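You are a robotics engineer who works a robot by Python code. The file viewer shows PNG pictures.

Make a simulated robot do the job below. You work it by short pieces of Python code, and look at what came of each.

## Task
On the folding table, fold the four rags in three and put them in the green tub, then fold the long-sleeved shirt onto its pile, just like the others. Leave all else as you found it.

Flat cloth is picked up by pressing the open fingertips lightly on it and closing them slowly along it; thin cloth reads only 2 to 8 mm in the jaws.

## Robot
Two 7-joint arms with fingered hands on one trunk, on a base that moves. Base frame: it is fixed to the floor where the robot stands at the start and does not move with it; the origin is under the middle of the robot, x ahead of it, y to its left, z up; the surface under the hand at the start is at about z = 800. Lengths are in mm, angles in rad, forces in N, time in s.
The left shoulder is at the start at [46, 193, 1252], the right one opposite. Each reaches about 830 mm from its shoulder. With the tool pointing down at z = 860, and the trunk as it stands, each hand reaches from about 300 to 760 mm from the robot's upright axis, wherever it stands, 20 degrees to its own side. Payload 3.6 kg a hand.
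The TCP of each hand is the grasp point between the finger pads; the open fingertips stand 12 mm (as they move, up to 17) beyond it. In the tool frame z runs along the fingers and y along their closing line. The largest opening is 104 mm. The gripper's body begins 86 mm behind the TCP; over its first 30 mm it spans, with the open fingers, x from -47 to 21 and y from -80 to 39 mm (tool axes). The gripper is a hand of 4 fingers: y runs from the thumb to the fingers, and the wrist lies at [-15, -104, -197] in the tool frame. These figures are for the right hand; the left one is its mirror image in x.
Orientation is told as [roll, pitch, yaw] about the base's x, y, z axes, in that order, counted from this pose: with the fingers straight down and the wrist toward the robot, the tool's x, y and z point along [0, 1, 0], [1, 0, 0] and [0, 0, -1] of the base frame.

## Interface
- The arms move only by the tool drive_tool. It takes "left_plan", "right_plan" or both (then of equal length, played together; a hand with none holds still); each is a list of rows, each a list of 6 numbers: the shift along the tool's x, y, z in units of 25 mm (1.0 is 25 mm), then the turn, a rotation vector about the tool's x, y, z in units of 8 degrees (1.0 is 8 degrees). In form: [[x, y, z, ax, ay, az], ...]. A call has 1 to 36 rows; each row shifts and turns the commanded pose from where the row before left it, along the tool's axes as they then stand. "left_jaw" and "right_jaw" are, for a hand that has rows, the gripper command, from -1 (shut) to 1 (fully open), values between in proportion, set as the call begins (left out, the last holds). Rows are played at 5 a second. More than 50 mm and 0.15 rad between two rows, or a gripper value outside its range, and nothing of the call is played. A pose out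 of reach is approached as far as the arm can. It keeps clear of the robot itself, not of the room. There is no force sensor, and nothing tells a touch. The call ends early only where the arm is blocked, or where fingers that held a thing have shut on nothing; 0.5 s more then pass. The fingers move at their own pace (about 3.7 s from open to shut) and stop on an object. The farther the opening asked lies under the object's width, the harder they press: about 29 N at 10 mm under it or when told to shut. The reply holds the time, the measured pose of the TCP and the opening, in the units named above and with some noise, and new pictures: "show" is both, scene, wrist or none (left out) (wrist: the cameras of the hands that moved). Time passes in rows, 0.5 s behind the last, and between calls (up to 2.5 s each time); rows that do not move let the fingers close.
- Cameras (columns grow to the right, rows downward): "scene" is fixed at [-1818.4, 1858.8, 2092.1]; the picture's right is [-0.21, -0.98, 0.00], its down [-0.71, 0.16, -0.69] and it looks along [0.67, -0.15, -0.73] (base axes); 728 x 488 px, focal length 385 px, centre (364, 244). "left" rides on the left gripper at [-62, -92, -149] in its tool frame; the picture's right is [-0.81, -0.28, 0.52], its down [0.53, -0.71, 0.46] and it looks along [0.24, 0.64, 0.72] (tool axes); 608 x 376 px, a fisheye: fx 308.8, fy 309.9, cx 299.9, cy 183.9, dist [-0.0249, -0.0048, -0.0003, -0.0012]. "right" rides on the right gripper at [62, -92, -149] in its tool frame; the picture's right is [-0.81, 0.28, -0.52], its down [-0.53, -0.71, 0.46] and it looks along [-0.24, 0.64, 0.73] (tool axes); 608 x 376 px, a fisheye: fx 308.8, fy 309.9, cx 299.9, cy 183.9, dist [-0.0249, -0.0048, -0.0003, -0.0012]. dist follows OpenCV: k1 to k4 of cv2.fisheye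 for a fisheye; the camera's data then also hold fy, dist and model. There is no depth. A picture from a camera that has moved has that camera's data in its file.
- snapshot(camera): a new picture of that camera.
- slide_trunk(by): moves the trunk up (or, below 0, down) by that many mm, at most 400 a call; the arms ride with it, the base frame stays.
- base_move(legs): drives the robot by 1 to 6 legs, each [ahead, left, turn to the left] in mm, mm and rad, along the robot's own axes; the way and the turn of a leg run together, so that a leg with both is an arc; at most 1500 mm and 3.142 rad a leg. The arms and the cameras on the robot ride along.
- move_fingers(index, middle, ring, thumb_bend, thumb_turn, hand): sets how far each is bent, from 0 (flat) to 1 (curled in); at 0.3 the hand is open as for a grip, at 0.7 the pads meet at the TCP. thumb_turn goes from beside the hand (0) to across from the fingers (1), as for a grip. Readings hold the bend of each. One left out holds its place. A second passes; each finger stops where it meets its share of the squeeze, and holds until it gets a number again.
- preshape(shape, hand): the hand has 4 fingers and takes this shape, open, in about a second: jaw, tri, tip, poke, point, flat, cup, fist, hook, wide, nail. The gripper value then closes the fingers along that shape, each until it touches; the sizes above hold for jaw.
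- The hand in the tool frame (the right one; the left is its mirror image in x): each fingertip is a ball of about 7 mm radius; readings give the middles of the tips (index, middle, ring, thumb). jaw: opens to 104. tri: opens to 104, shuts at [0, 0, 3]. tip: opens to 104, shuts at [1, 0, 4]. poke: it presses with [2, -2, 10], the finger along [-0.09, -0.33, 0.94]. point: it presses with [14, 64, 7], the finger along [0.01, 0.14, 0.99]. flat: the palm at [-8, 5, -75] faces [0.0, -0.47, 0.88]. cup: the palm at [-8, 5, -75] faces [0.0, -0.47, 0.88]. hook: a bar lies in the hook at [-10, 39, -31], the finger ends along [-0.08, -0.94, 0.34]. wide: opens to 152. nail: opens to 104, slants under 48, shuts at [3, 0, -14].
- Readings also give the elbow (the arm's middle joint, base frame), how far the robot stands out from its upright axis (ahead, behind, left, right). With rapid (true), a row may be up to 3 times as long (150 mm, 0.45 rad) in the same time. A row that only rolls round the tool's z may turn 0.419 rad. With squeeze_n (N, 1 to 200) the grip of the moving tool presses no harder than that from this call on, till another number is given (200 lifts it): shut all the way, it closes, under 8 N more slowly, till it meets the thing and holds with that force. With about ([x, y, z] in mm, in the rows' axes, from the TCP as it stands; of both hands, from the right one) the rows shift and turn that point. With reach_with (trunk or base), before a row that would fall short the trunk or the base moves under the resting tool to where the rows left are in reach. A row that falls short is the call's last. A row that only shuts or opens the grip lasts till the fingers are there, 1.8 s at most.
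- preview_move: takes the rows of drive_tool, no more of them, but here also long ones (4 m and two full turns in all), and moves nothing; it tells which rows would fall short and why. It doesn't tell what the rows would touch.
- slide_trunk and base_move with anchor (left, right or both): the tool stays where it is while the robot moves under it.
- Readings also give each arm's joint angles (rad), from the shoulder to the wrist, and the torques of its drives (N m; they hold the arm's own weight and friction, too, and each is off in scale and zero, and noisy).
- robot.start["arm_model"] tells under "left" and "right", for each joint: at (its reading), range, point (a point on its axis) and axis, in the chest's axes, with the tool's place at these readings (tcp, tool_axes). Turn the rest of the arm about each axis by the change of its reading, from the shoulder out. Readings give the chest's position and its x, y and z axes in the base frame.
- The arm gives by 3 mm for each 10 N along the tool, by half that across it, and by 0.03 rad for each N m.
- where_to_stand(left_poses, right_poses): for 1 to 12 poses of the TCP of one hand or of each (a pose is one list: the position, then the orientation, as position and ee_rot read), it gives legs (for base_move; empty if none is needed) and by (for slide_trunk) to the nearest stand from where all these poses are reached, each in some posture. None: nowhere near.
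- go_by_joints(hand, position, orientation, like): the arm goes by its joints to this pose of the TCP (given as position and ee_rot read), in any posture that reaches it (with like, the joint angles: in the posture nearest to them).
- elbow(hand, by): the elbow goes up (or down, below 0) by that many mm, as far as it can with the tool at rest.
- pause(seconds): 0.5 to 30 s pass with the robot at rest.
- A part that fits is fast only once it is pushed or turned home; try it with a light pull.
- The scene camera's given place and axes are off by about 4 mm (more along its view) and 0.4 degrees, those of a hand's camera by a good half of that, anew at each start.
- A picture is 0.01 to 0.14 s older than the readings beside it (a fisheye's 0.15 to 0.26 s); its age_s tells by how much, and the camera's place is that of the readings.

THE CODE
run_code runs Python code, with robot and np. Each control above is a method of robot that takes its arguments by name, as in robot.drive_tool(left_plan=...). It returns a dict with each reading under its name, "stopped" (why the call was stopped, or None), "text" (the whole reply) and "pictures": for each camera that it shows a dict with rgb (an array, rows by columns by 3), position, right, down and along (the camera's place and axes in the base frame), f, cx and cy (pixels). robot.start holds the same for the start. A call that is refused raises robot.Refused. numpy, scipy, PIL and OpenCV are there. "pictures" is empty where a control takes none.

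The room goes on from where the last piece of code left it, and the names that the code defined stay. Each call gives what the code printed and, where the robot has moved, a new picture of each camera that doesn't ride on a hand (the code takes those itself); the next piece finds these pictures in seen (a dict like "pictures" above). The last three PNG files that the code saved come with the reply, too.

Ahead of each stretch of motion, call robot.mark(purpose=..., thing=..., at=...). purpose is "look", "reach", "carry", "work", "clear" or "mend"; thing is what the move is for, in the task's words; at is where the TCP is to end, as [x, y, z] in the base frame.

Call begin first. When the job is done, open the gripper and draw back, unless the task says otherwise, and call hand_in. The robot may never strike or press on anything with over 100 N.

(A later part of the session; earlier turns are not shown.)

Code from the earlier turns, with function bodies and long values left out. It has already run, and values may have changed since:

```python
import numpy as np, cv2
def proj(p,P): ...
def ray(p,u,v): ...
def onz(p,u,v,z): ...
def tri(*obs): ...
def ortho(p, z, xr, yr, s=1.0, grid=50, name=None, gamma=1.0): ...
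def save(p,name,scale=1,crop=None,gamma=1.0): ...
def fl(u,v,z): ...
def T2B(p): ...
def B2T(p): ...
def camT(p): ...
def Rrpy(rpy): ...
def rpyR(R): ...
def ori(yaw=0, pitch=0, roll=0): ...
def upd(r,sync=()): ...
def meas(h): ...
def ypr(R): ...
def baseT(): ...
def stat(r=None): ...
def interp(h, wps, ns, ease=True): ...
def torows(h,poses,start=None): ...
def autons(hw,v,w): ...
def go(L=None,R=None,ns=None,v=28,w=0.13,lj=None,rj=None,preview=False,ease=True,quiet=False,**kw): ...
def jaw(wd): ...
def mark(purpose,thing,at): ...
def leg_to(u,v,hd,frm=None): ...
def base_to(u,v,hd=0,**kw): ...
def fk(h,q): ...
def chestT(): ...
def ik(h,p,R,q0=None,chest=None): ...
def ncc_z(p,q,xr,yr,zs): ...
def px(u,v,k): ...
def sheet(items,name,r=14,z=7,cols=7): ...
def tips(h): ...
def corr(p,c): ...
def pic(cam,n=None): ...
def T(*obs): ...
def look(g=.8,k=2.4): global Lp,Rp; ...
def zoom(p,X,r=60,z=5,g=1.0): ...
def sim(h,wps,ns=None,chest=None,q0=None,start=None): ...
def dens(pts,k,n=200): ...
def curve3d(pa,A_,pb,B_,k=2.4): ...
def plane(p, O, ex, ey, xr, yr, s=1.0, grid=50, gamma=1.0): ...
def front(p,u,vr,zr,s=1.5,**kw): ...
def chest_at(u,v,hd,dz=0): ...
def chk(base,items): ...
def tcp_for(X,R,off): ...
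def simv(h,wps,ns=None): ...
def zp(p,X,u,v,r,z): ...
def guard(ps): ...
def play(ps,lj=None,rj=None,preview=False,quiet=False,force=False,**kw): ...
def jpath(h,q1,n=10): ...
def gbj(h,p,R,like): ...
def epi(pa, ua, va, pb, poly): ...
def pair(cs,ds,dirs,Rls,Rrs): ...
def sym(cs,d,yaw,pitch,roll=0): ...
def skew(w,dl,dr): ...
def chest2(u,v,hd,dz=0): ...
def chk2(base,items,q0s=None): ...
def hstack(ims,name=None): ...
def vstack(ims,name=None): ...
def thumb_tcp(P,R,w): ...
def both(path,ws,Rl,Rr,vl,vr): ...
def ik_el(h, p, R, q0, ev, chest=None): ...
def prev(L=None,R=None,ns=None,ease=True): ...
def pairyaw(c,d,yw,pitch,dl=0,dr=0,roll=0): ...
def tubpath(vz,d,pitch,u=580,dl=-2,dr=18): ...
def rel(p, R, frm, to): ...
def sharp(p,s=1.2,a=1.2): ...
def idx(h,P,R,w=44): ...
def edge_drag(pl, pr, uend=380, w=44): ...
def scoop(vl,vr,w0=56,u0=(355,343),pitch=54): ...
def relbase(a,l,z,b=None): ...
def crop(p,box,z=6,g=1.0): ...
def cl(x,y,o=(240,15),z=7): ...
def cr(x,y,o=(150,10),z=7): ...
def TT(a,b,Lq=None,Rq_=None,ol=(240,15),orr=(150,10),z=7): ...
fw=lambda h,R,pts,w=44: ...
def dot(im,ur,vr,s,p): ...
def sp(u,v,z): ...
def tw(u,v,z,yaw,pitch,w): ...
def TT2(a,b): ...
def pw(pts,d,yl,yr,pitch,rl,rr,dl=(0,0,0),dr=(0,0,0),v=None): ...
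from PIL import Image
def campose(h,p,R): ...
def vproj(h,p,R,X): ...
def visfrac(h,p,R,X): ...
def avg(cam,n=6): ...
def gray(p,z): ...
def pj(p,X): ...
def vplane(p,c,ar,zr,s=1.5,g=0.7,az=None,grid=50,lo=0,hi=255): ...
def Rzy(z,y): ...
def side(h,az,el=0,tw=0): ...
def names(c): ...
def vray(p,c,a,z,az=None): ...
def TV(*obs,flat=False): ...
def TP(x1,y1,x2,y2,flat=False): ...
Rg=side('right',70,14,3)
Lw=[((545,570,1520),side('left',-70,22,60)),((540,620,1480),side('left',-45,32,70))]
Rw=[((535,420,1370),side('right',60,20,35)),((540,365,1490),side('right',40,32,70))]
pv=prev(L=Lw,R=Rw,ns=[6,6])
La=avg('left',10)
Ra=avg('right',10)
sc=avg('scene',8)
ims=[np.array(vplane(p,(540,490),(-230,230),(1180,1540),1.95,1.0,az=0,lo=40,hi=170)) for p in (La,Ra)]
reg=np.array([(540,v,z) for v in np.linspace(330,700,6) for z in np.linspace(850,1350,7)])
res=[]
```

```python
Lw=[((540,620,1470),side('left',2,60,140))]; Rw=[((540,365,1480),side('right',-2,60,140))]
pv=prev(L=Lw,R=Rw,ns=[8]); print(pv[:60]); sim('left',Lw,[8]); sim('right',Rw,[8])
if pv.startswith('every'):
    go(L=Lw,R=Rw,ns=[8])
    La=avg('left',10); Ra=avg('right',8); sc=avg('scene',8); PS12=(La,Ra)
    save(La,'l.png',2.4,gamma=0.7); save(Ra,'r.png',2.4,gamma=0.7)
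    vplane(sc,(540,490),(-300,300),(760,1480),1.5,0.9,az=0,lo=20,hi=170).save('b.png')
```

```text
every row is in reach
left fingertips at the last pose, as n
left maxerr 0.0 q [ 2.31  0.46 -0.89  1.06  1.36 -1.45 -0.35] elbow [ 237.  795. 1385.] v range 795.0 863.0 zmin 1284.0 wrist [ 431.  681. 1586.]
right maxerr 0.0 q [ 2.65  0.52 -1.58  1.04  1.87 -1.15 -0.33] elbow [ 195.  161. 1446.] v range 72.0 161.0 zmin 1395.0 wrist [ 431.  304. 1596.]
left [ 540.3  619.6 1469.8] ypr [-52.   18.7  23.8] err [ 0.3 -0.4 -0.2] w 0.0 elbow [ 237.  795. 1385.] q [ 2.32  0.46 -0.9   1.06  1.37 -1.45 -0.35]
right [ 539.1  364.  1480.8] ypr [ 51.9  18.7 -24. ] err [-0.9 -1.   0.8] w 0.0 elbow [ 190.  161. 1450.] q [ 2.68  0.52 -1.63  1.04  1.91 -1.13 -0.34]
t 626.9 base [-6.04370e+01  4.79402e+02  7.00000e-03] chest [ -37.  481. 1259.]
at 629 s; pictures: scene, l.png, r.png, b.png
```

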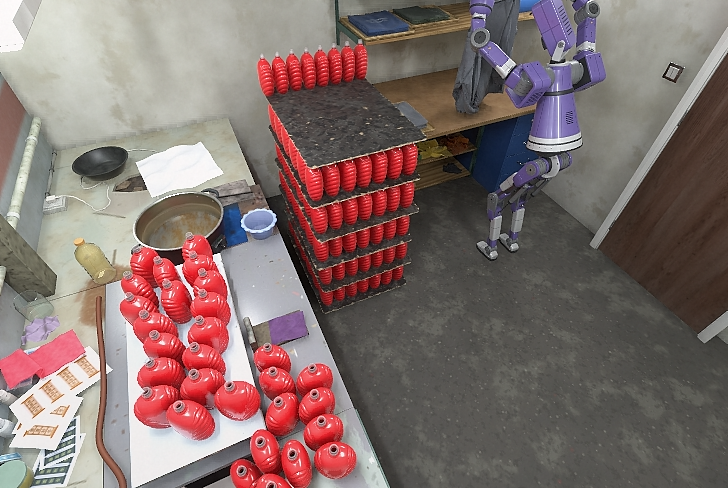

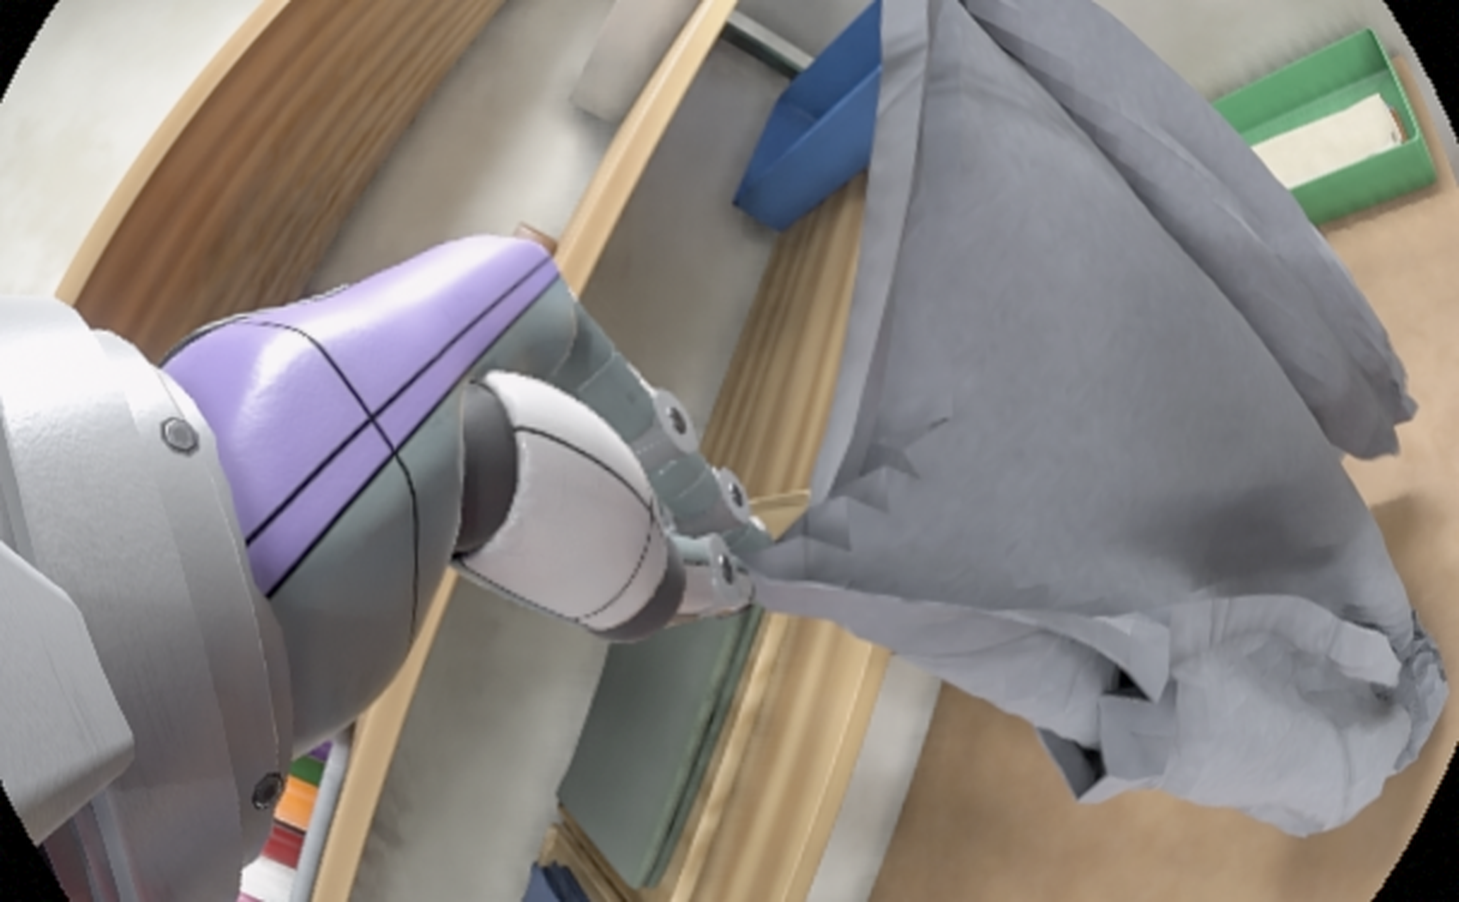

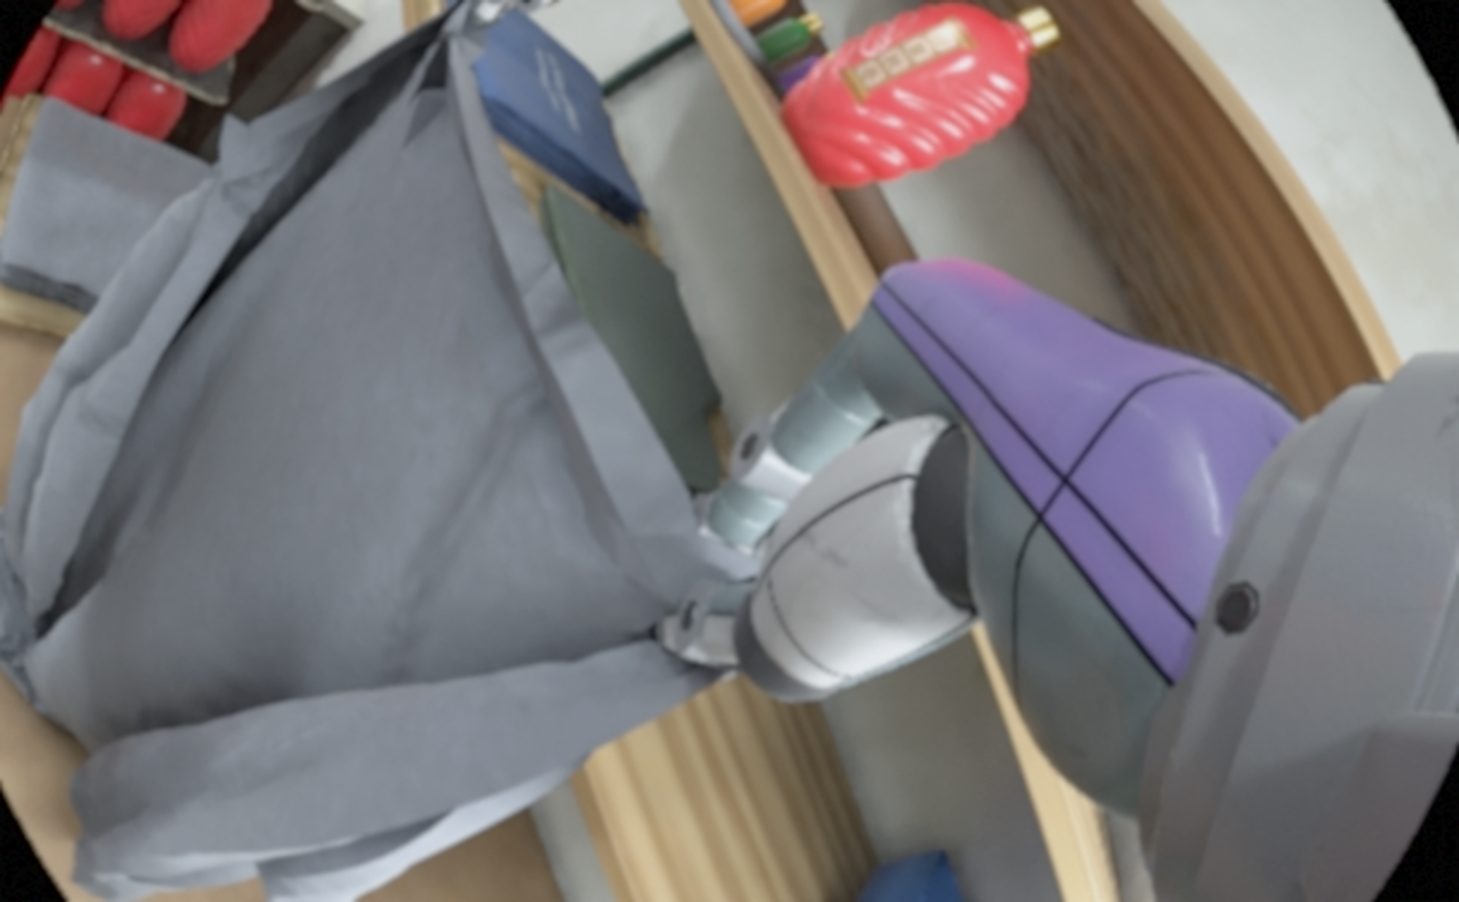

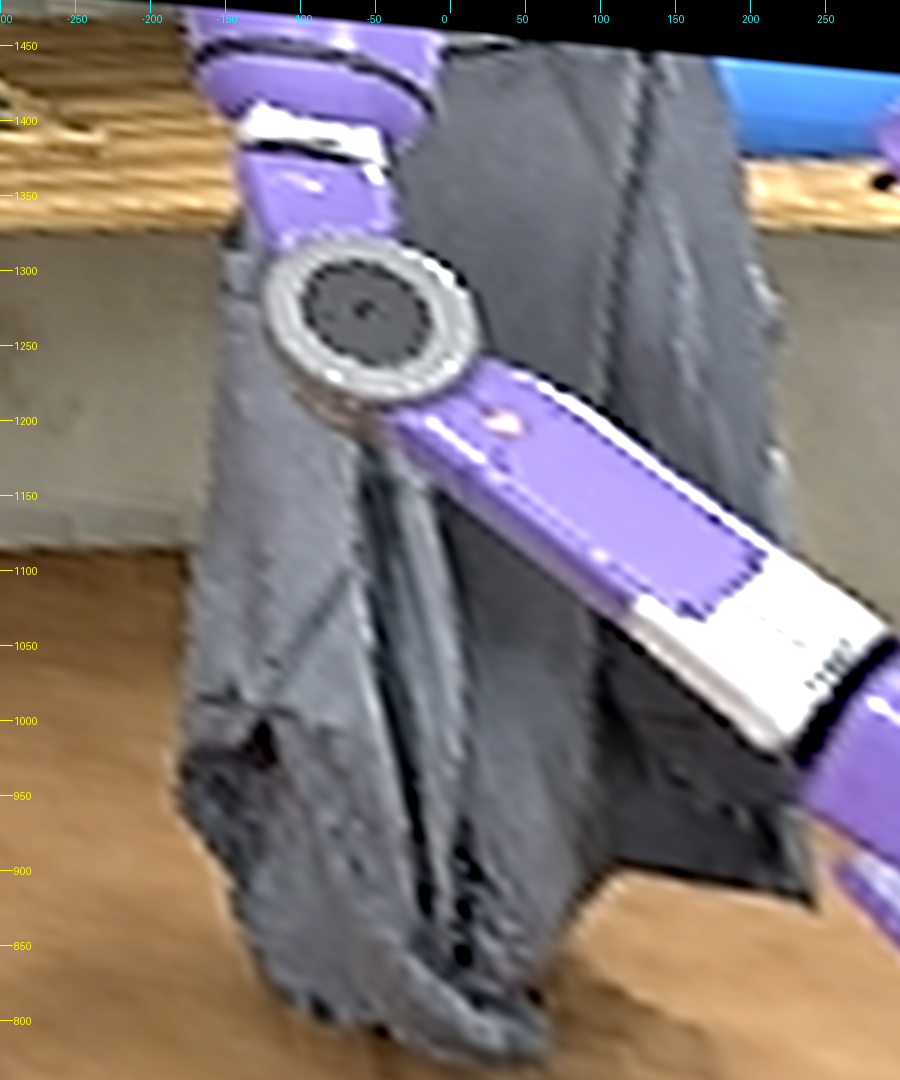

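```python
La,Ra=PS12
for nm,l,r in [('tipA',(1162,697),(227,117)),('band',(1100,700),(217,178)),('tipA2',(1170,628),(250,215)),('right flap',(1415,410),(85,895)),('right flap2',(1395,450),(75,790))]:
    print(nm,T((La,*l,2.4),(Ra,*r,2.4)))
hstack([crop(La,(360,225,608,365),5,0.8),crop(Ra,(0,0,215,290),3,0.8)],'a.png')
ims=[np.array(vplane(p,(520,620),(-160,200),(790,1500),1.5,0.9,az=0,lo=30,hi=190)) for p in (La,Ra,sc)]
Image.fromarray(np.hstack(ims)).save('b.png')
```

```text
tipA (array([ 485.3,  618.9, 1350.5]), [1.1, 1.1])
band (array([ 511.9,  617.7, 1323.8]), [11.1, 11.1])
tipA2 (array([ 511.6,  590.5, 1323.6]), [8.0, 8.0])
right flap (array([498.7, 282.1, 873. ]), [4.7, 4.7])
right flap2 (array([500.6, 367. , 971.8]), [2.4, 2.4])
at 629 s; pictures: a.png, b.png
```

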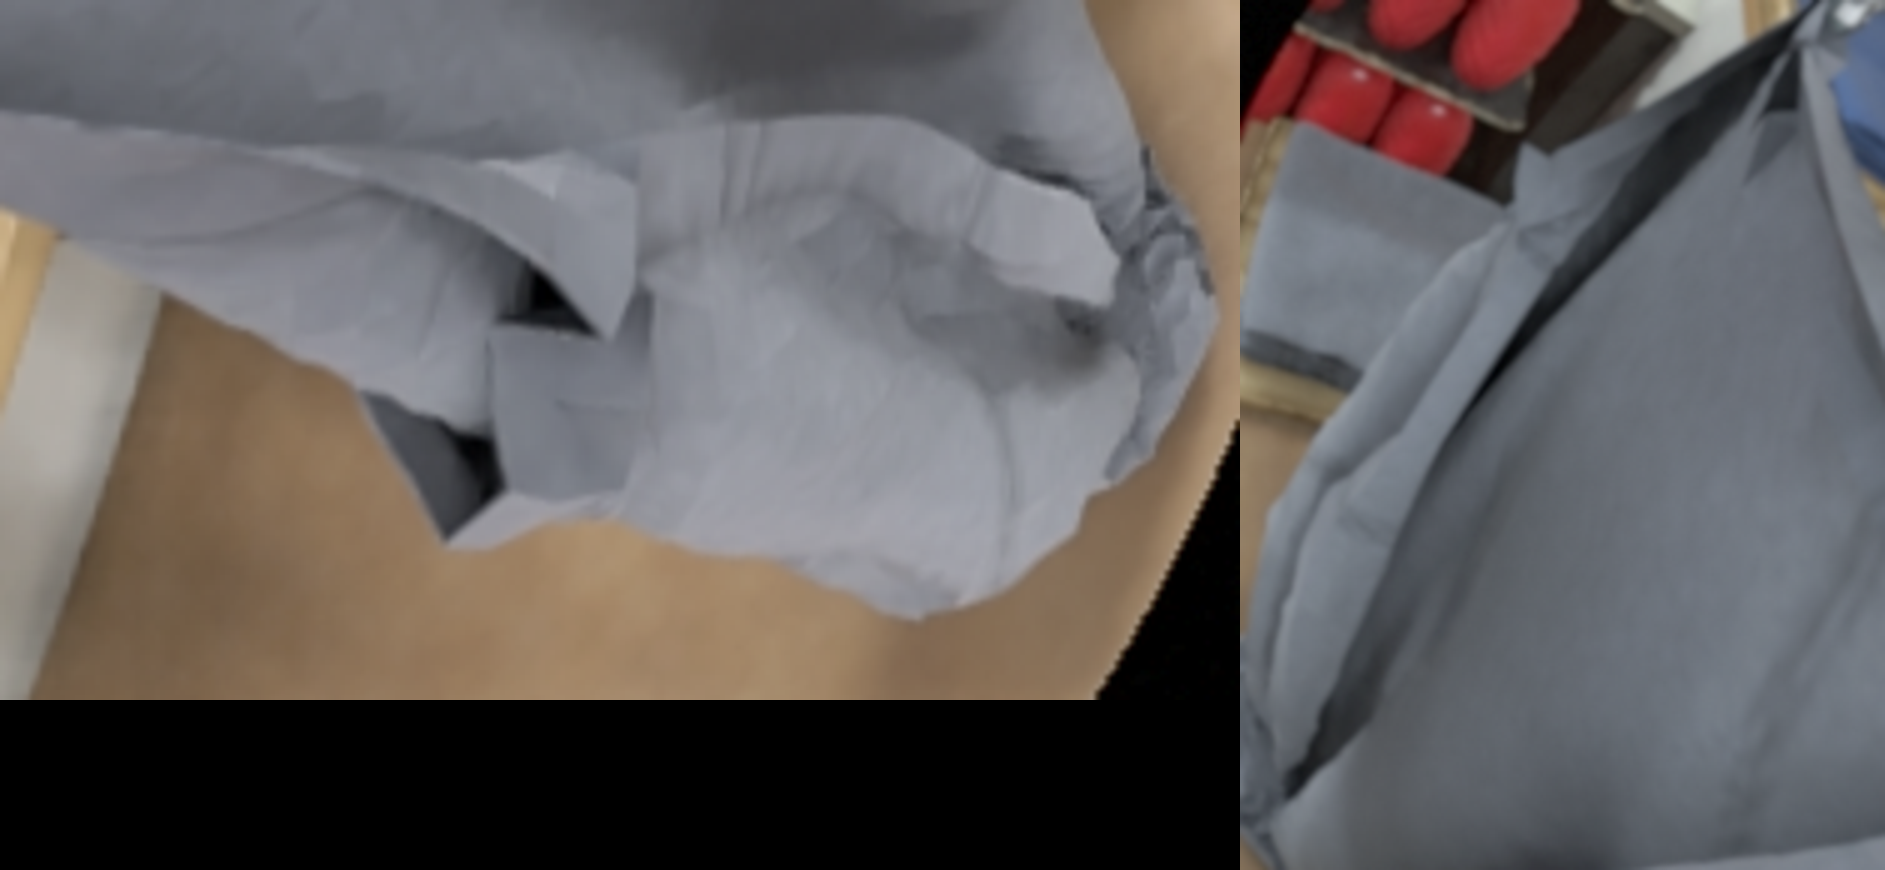

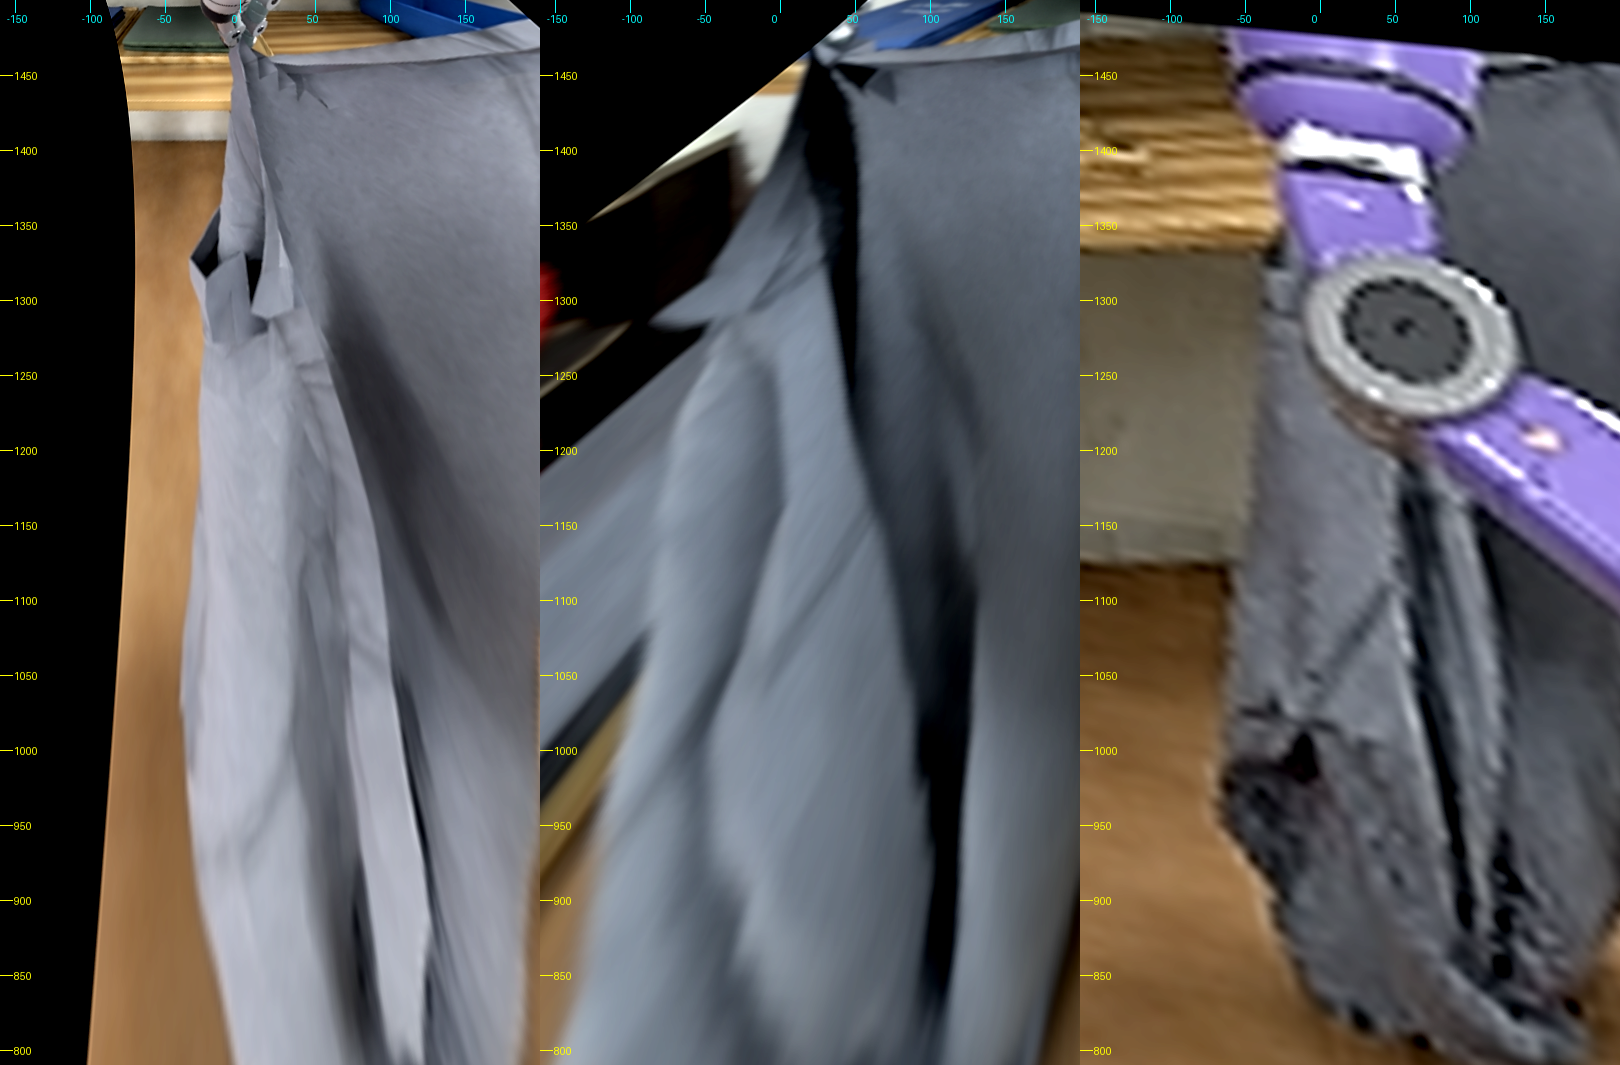

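```python
def two(u,z,vl,vr,yw,pt,rl=0,dz=0): return ((u,vl,z),ori(-yw,pt,rl)),((u,vr,z+dz),ori(yw,pt,-rl))
wp=[two(440,1470,600,345,35,32,12,8),two(425,1290,600,345,25,35,5,8),two(560,1150,600,345,20,30,0,5)]
Lw=[w_[0] for w_ in wp]; Rw=[w_[1] for w_ in wp]
pv=prev(L=Lw,R=Rw,ns=[6,7,6]); print(pv[:300]); sim('left',Lw,[6,7,6]); sim('right',Rw,[6,7,6])
chk2((100,475,0,0),[('left',*two(830,850,600,345,15,30)[0]),('right',*two(830,850,600,345,15,30)[1])])
```

```text
every row is in reach
left fingertips at the last pose, as now bent (base frame): [[435.0, 691.0, 1148.0], [435.0, 709.0, 1146.0], [436.0, 726.0, 1150.0], [430.0, 701.0, 1145.0]]
right fingertips at the last pose, as now bent (base frame): [[482.0, 455.0, 1154.0], [490.0, 439.0, 1153.0], [496.0, 424
left maxerr 0.0 q [ 1.54  0.81 -1.03  1.85  0.7  -0.92  0.72] elbow [ 202.  884. 1183.] v range 805.0 923.0 zmin 1183.0 wrist [ 435.  661. 1247.]
right maxerr 0.0 q [ 2.24  0.91 -1.94  1.86  0.67 -0.59  1.23] elbow [ 189.   59. 1313.] v range 15.0 148.0 zmin 1313.0 wrist [ 435.  284. 1252.]
base (100, 475, 0, 0)
   left (830, 600, 850) [-15.  30.  -0.] err 0.0 q [ 1.11  0.17 -0.55  0.71  0.72 -0.22 -0.24] elb [ 376.  708. 1048.] wr [700. 650. 947.]
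   right (830, 345, 850) [15. 30.  0.] err 0.0 q [ 1.14  0.23 -0.71  0.71  0.71 -0.18 -0.07] elb [ 380.  230. 1055.] wr [700. 295. 947.]
at 629 s; pictures: scene
```

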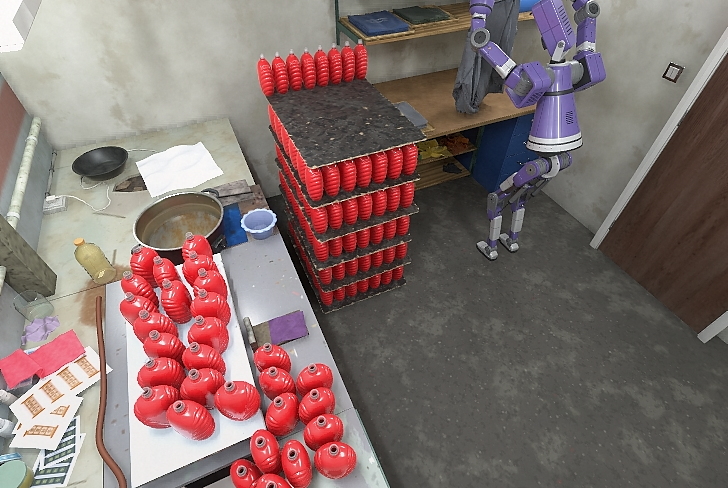

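```python
wp=[two(455,1470,575,320,35,32,12,8),two(440,1290,575,320,25,35,5,8),two(560,1160,575,320,20,28,0,5)]
Lw=[w_[0] for w_ in wp]; Rw=[w_[1] for w_ in wp]
mark('work','long-sleeved shirt',(800,575,860))
go(L=Lw,R=Rw,ns=[6,7,6]); look()
```

```text
left [ 559.7  574.5 1160.2] ypr [-20.1  28.1   0.3] err [-0.3 -0.5  0.2] w 0.0 elbow [ 219.  868. 1199.] q [ 1.63  0.75 -1.1   1.83  0.71 -0.99  0.77]
right [ 560.5  318.8 1165.6] ypr [20.1 28.  -0. ] err [ 0.5 -1.2  0.6] w 0.0 elbow [ 178.   46. 1284.] q [ 2.08  0.99 -1.68  1.83  0.89 -0.65  0.89]
t 632.9 base [-6.05150e+01  4.79519e+02  7.00000e-03] chest [ -37.  481. 1259.]
at 633 s; pictures: scene, l.png, r.png
```

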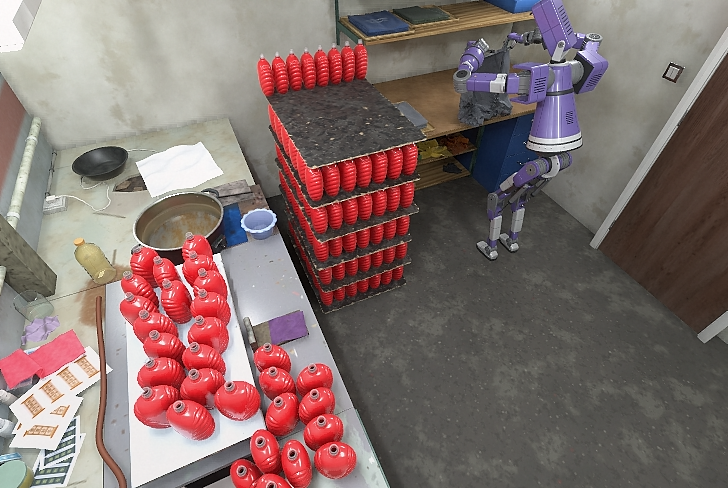

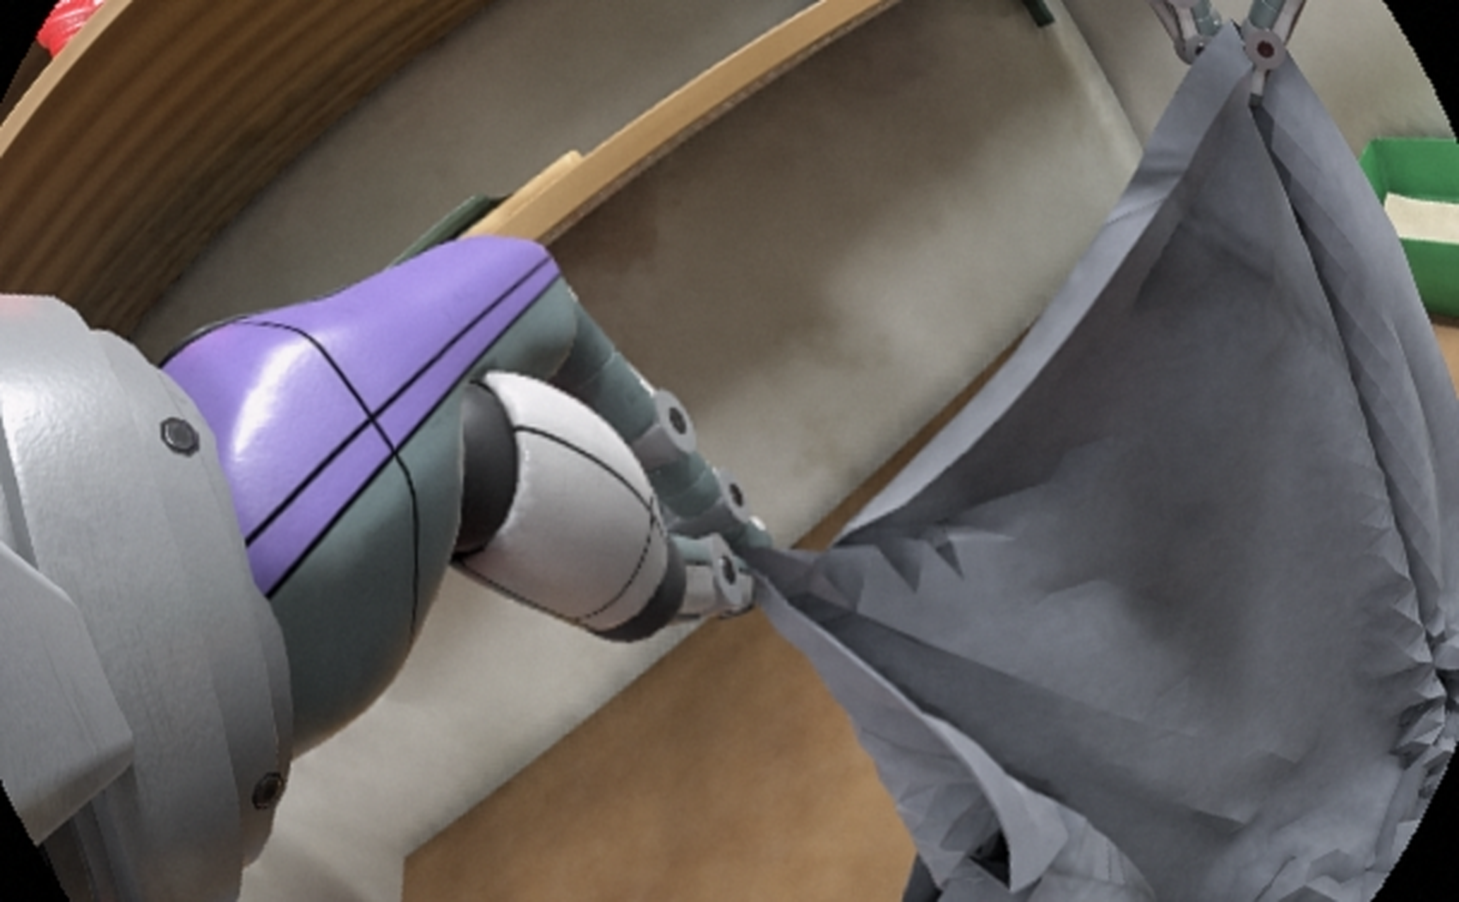

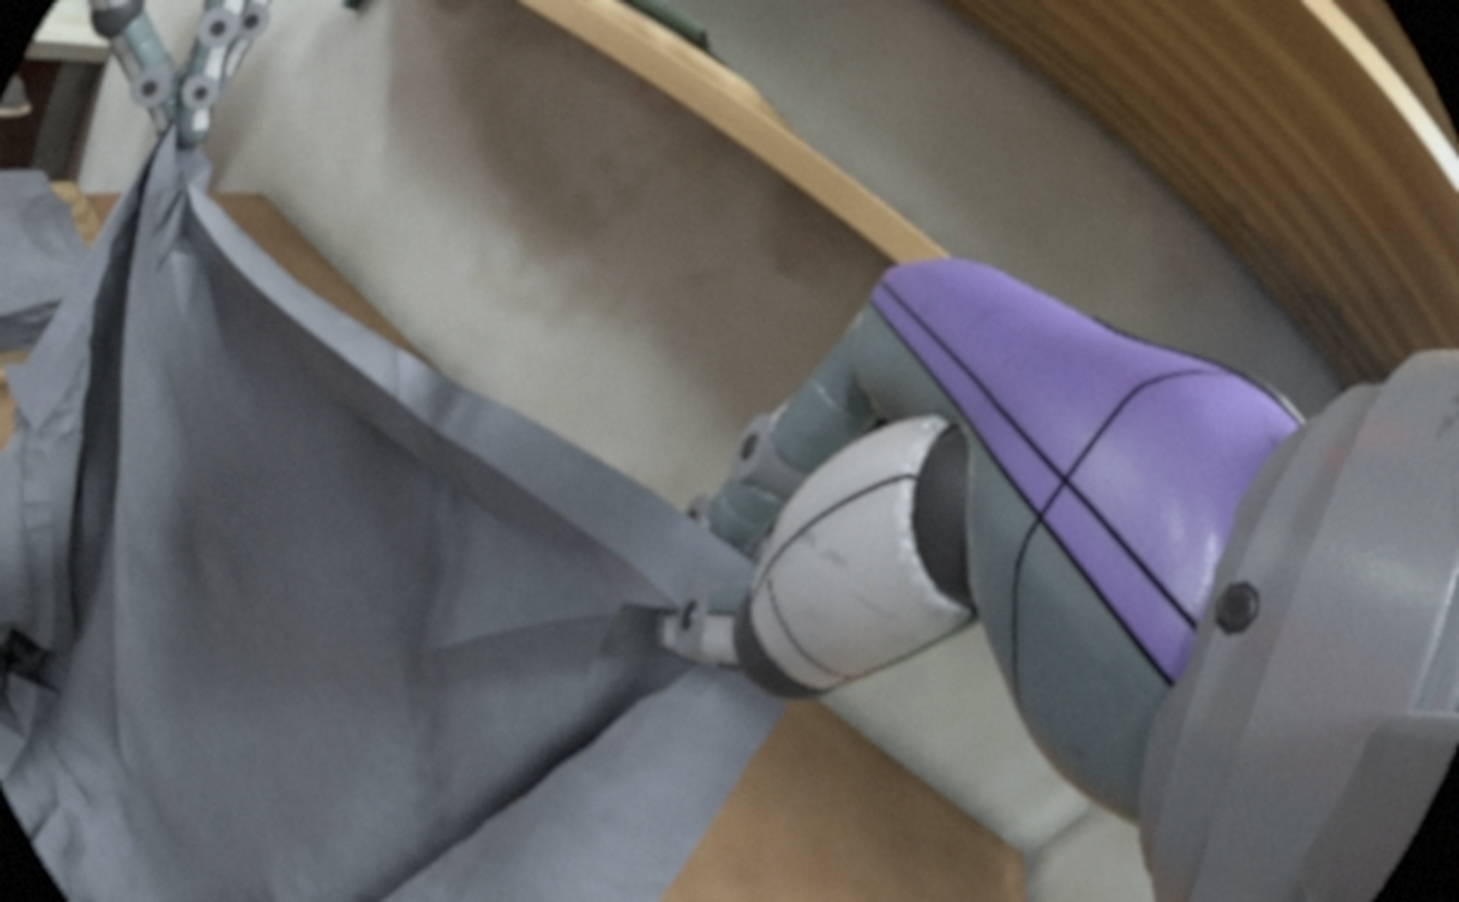

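```python
a_=two(590,1040,575,320,18,26,0,3); go(L=[a_[0]],R=[a_[1]],ns=[4],quiet=True)
base_to(90,450,0)
stat()
wp=[two(825,900,555,300,15,28,0,0),two(835,845,555,300,15,28,0,0)]
Lw=[w_[0] for w_ in wp]; Rw=[w_[1] for w_ in wp]
pv=prev(L=Lw,R=Rw,ns=[6,3]); print(pv[:200])
if pv.startswith('every'): go(L=Lw,R=Rw,ns=[6,3]); look()
```

```text
left [ 739.3  538.1 1039. ] ypr [-18.6  25.9  -0. ] err [0. 0. 0.] w 0.0 elbow [ 370.  814. 1147.] q [ 1.44  0.67 -1.17  1.64  0.5  -0.81  0.82]
right [ 736.5  281.1 1042.5] ypr [17.3 26.   0.1] err [0. 0. 0.] w 0.0 elbow [ 346.   35. 1229.] q [ 1.81  0.88 -1.68  1.66  0.56 -0.53  1.09]
t 637.2 base [ 8.32500e+01  4.49296e+02 -4.00000e-03] chest [ 111.  451. 1260.]
left [ 739.3  538.1 1039. ] ypr [-18.6  25.9  -0. ] err [0. 0. 0.] w 0.0 elbow [ 370.  814. 1147.] q [ 1.44  0.67 -1.17  1.64  0.5  -0.81  0.82]
right [ 736.5  281.1 1042.5] ypr [17.3 26.   0.1] err [0. 0. 0.] w 0.0 elbow [ 346.   35. 1229.] q [ 1.81  0.88 -1.68  1.66  0.56 -0.53  1.09]
t 637.2 base [ 8.32500e+01  4.49296e+02 -4.00000e-03] chest [ 111.  451. 1260.]
every row is in reach
left fingertips at the last pose, as now bent (base frame): [[714.0, 701.0, 844.0], [711.0, 719.0, 842.0], [711.0, 736.0, 846.0], [707.0, 709.0, 841.0]]
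right fingertips at the l
left [833.7 554.8 846.8] ypr [-15.   28.1  -0. ] err [-1.3 -0.2  1.8] w 0.0 elbow [ 404.  658. 1101.] q [ 1.38  0.14 -1.36  0.38  0.49  0.    0.76]
right [833.8 299.8 846.2] ypr [15.1 28.1 -0.1] err [-1.2 -0.2  1.2] w 0.0 elbow [ 404.  228. 1106.] q [ 1.41  0.18 -1.53  0.32  0.26  0.11  1.14]
t 639.8 base [ 8.35440e+01  4.49237e+02 -4.00000e-03] chest [ 110.  451. 1260.]
at 640 s; pictures: scene, l.png, r.png
```

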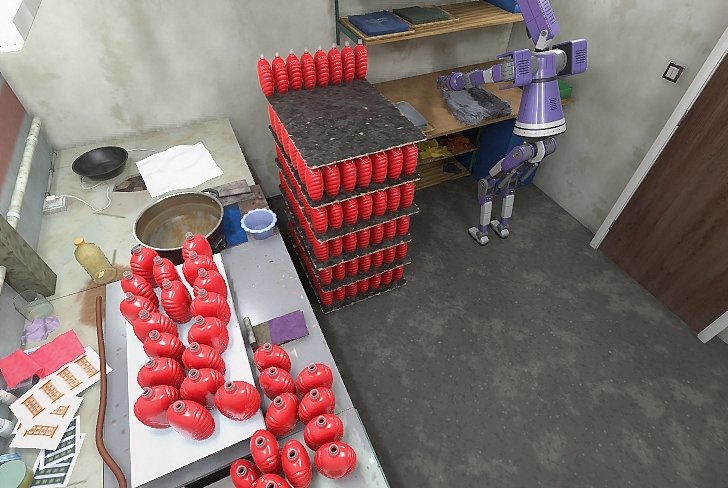

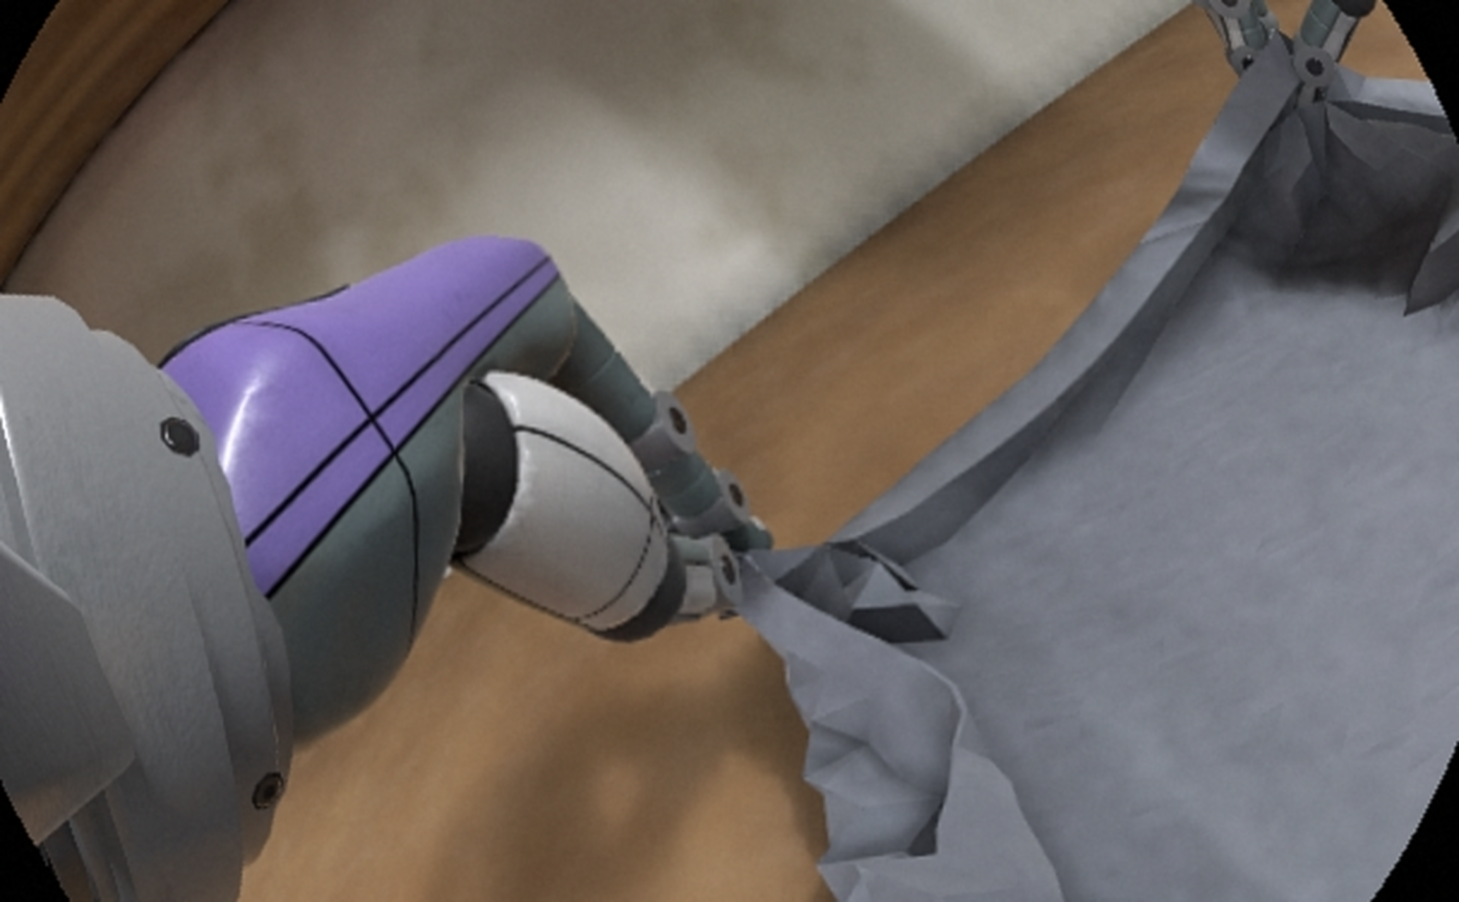

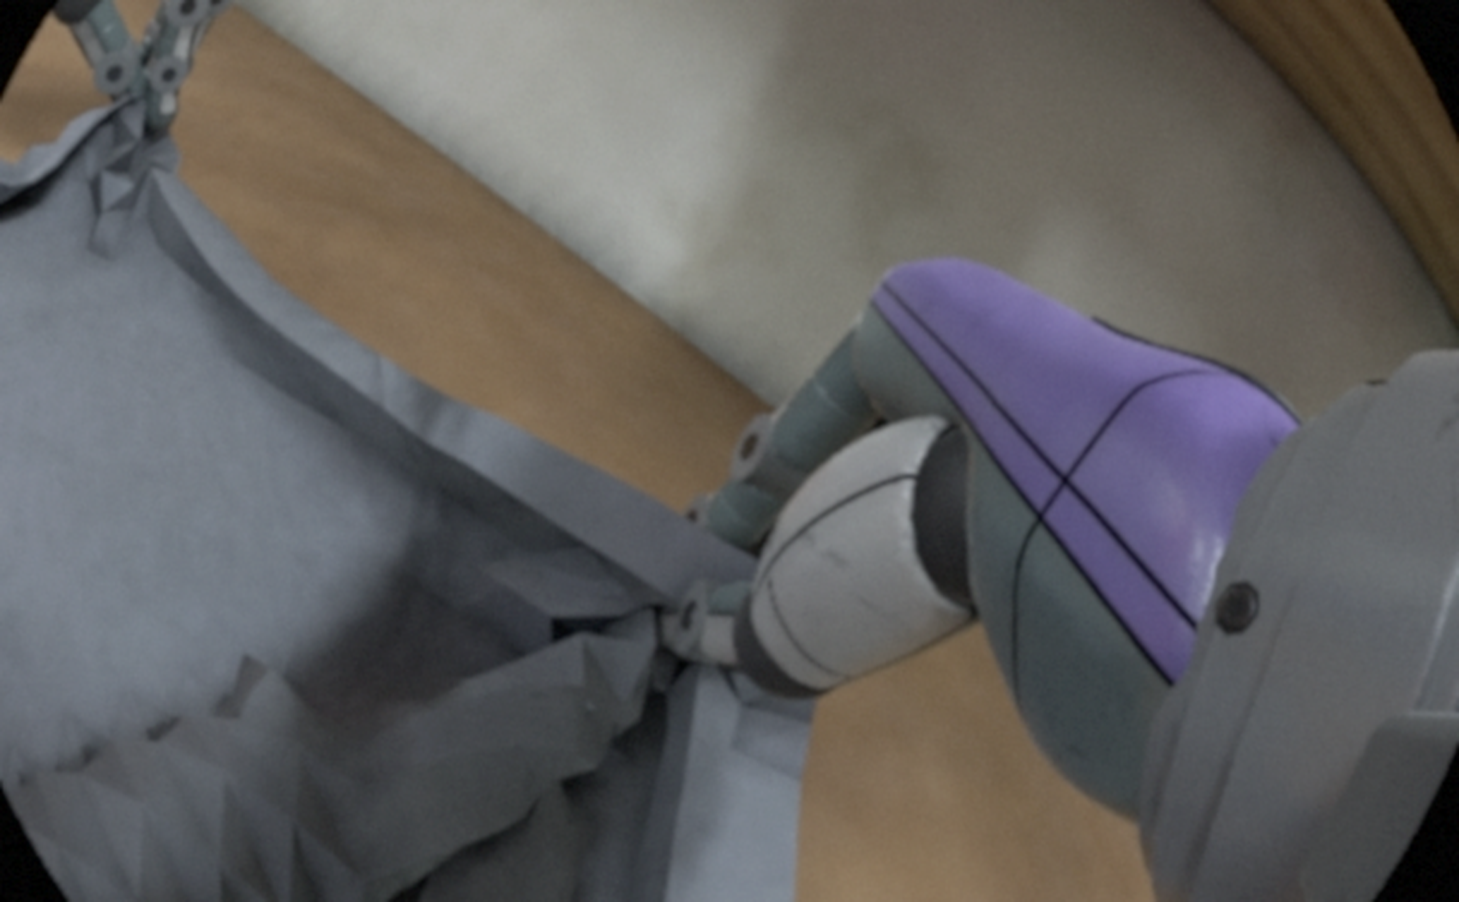

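```python
reg=np.array([(u,v,810) for u in np.linspace(390,860,7) for v in np.linspace(200,660,7)])
res=[]
for u in (520,560,600):
  for v in (600,660,720):
    for z in (1060,1120):
      for yw in (-45,-30,-15,0):
        for pt in (-10,0,10):
          for rl in (0,10,20):
            res.append((float(round(visfrac('left',(u,v,z),ori(yw,pt,rl),reg),2)),u,v,z,yw,pt,rl))
res.sort(reverse=True); print(res[:20])
wp=[two(833,846,555,300,15,27),two(825,900,557,298,15,25),two(720,1010,600,255,12,12),two(585,1110,660,200,8,0,0)]
Lw=[w_[0] for w_ in wp]; Rw=[w_[1] for w_ in wp]
print(visfrac('left',*Lw[-1],reg)); pv=prev(L=Lw,R=Rw,ns=[5,3,5,6]); print(pv[:200]); sim('left',Lw,[5,3,5,6]); sim('right',Rw,[5,3,5,6])
```

```text
[(1.0, 600, 720, 1120, -45, 0, 10), (1.0, 560, 720, 1120, -45, 10, 10), (1.0, 520, 720, 1120, -45, 10, 10), (1.0, 520, 600, 1120, -45, 10, 20), (0.98, 600, 720, 1120, -45, 10, 0), (0.98, 600, 660, 1120, -45, 0, 10), (0.98, 600, 600, 1120, -45, 0, 10), (0.98, 560, 720, 1120, -30, 0, 0), (0.98, 560, 720, 1120, -45, 0, 10), (0.98, 560, 720, 1060, -45, 10, 10), (0.98, 560, 660, 1120, -45, 10, 10), (0.98, 560, 660, 1060, -45, 10, 10), (0.98, 520, 720, 1120, -30, 10, 0), (0.98, 520, 720, 1120, -45, 10, 20), (0.98, 520, 660, 1120, -45, 10, 20), (0.98, 520, 660, 1120, -45, 10, 10), (0.98, 520, 600, 1120, -45, 0, 20), (0.98, 520, 600, 1060, -45, 10, 20), (0.96, 600, 720, 1120, -30, -10, 0), (0.96, 600, 720, 1120, -45, 0, 0)]
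0.8163265306122449
every row is in reach
left fingertips at the last pose, as now bent (base frame): [[448.0, 755.0, 1107.0], [442.0, 773.0, 1107.0], [442.0, 790.0, 1111.0], [439.0, 763.0, 1108.0]]
right fingertips at t
left maxerr 0.0 q [ 1.85  1.09 -1.32  2.05  1.17 -1.32  0.85] elbow [ 300.  906. 1251.] v range 645.0 906.0 zmin 1105.0 wrist [ 516.  685. 1263.]
right maxerr 0.6 q [ 2.54  1.13 -2.16  2.01  1.35 -0.97  0.82] elbow [ 262.  -14. 1333.] v range -14.0 248.0 zmin 1106.0 wrist [ 516.  175. 1263.]
at 640 s; pictures: scene
```

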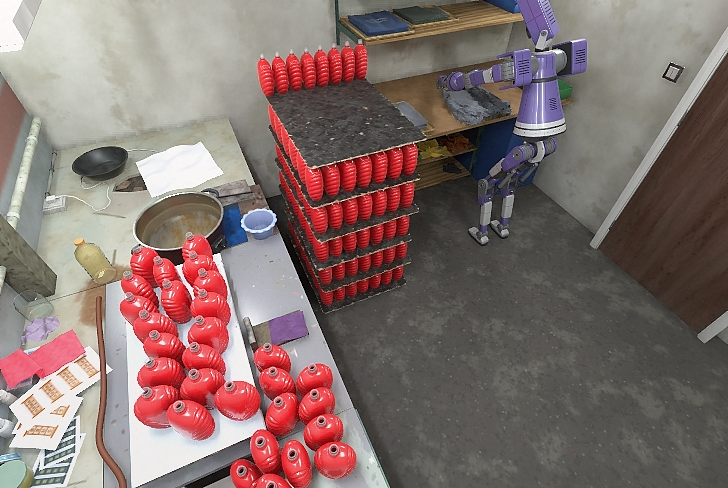

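```python
wp=[two(833,846,555,300,15,27),two(825,900,557,298,15,25),two(720,1000,610,250,25,14,4),two(590,1090,670,200,42,5,10)]
Lw=[w_[0] for w_ in wp]; Rw=[w_[1] for w_ in wp]
pv=prev(L=Lw,R=Rw,ns=[5,3,5,6]); print(pv[:100])
if pv.startswith('every'):
    mark('clear','long-sleeved shirt',(590,670,1090))
    go(L=Lw,R=Rw,ns=[5,3,5,6],lj=jaw(46),rj=jaw(46),ease=False)
    La=avg('left',10); Ra=avg('right',8); PT1=(La,Ra)
    save(La,'l.png',2.4,gamma=0.75); save(Ra,'r.png',2.4,gamma=0.75)
    hstack([ortho(p,820,(330,920),(130,730),1.55,gamma=0.8) for p in (La,Ra)],'a.png')
```

```text
every row is in reach
left fingertips at the last pose, as now bent (base frame): [[447.0, 765.0, 10
left [ 588.1  670.3 1091.1] ypr [-42.1   5.2  10.3] err [-1.9  0.3  1.1] w 46.4 elbow [ 266.  926. 1247.] q [ 1.83  1.22 -1.4   2.03  1.35 -0.96  0.1 ]
right [ 588.6  200.2 1090.6] ypr [ 41.9   5.1 -10.3] err [-1.4  0.2  0.6] w 46.4 elbow [ 246.  -28. 1304.] q [ 2.42  1.23 -2.1   1.98  1.53 -0.73  0.  ]
t 644.3 base [ 8.35440e+01  4.49237e+02 -4.00000e-03] chest [ 110.  451. 1260.]
at 644 s; pictures: scene, l.png, r.png, a.png
```

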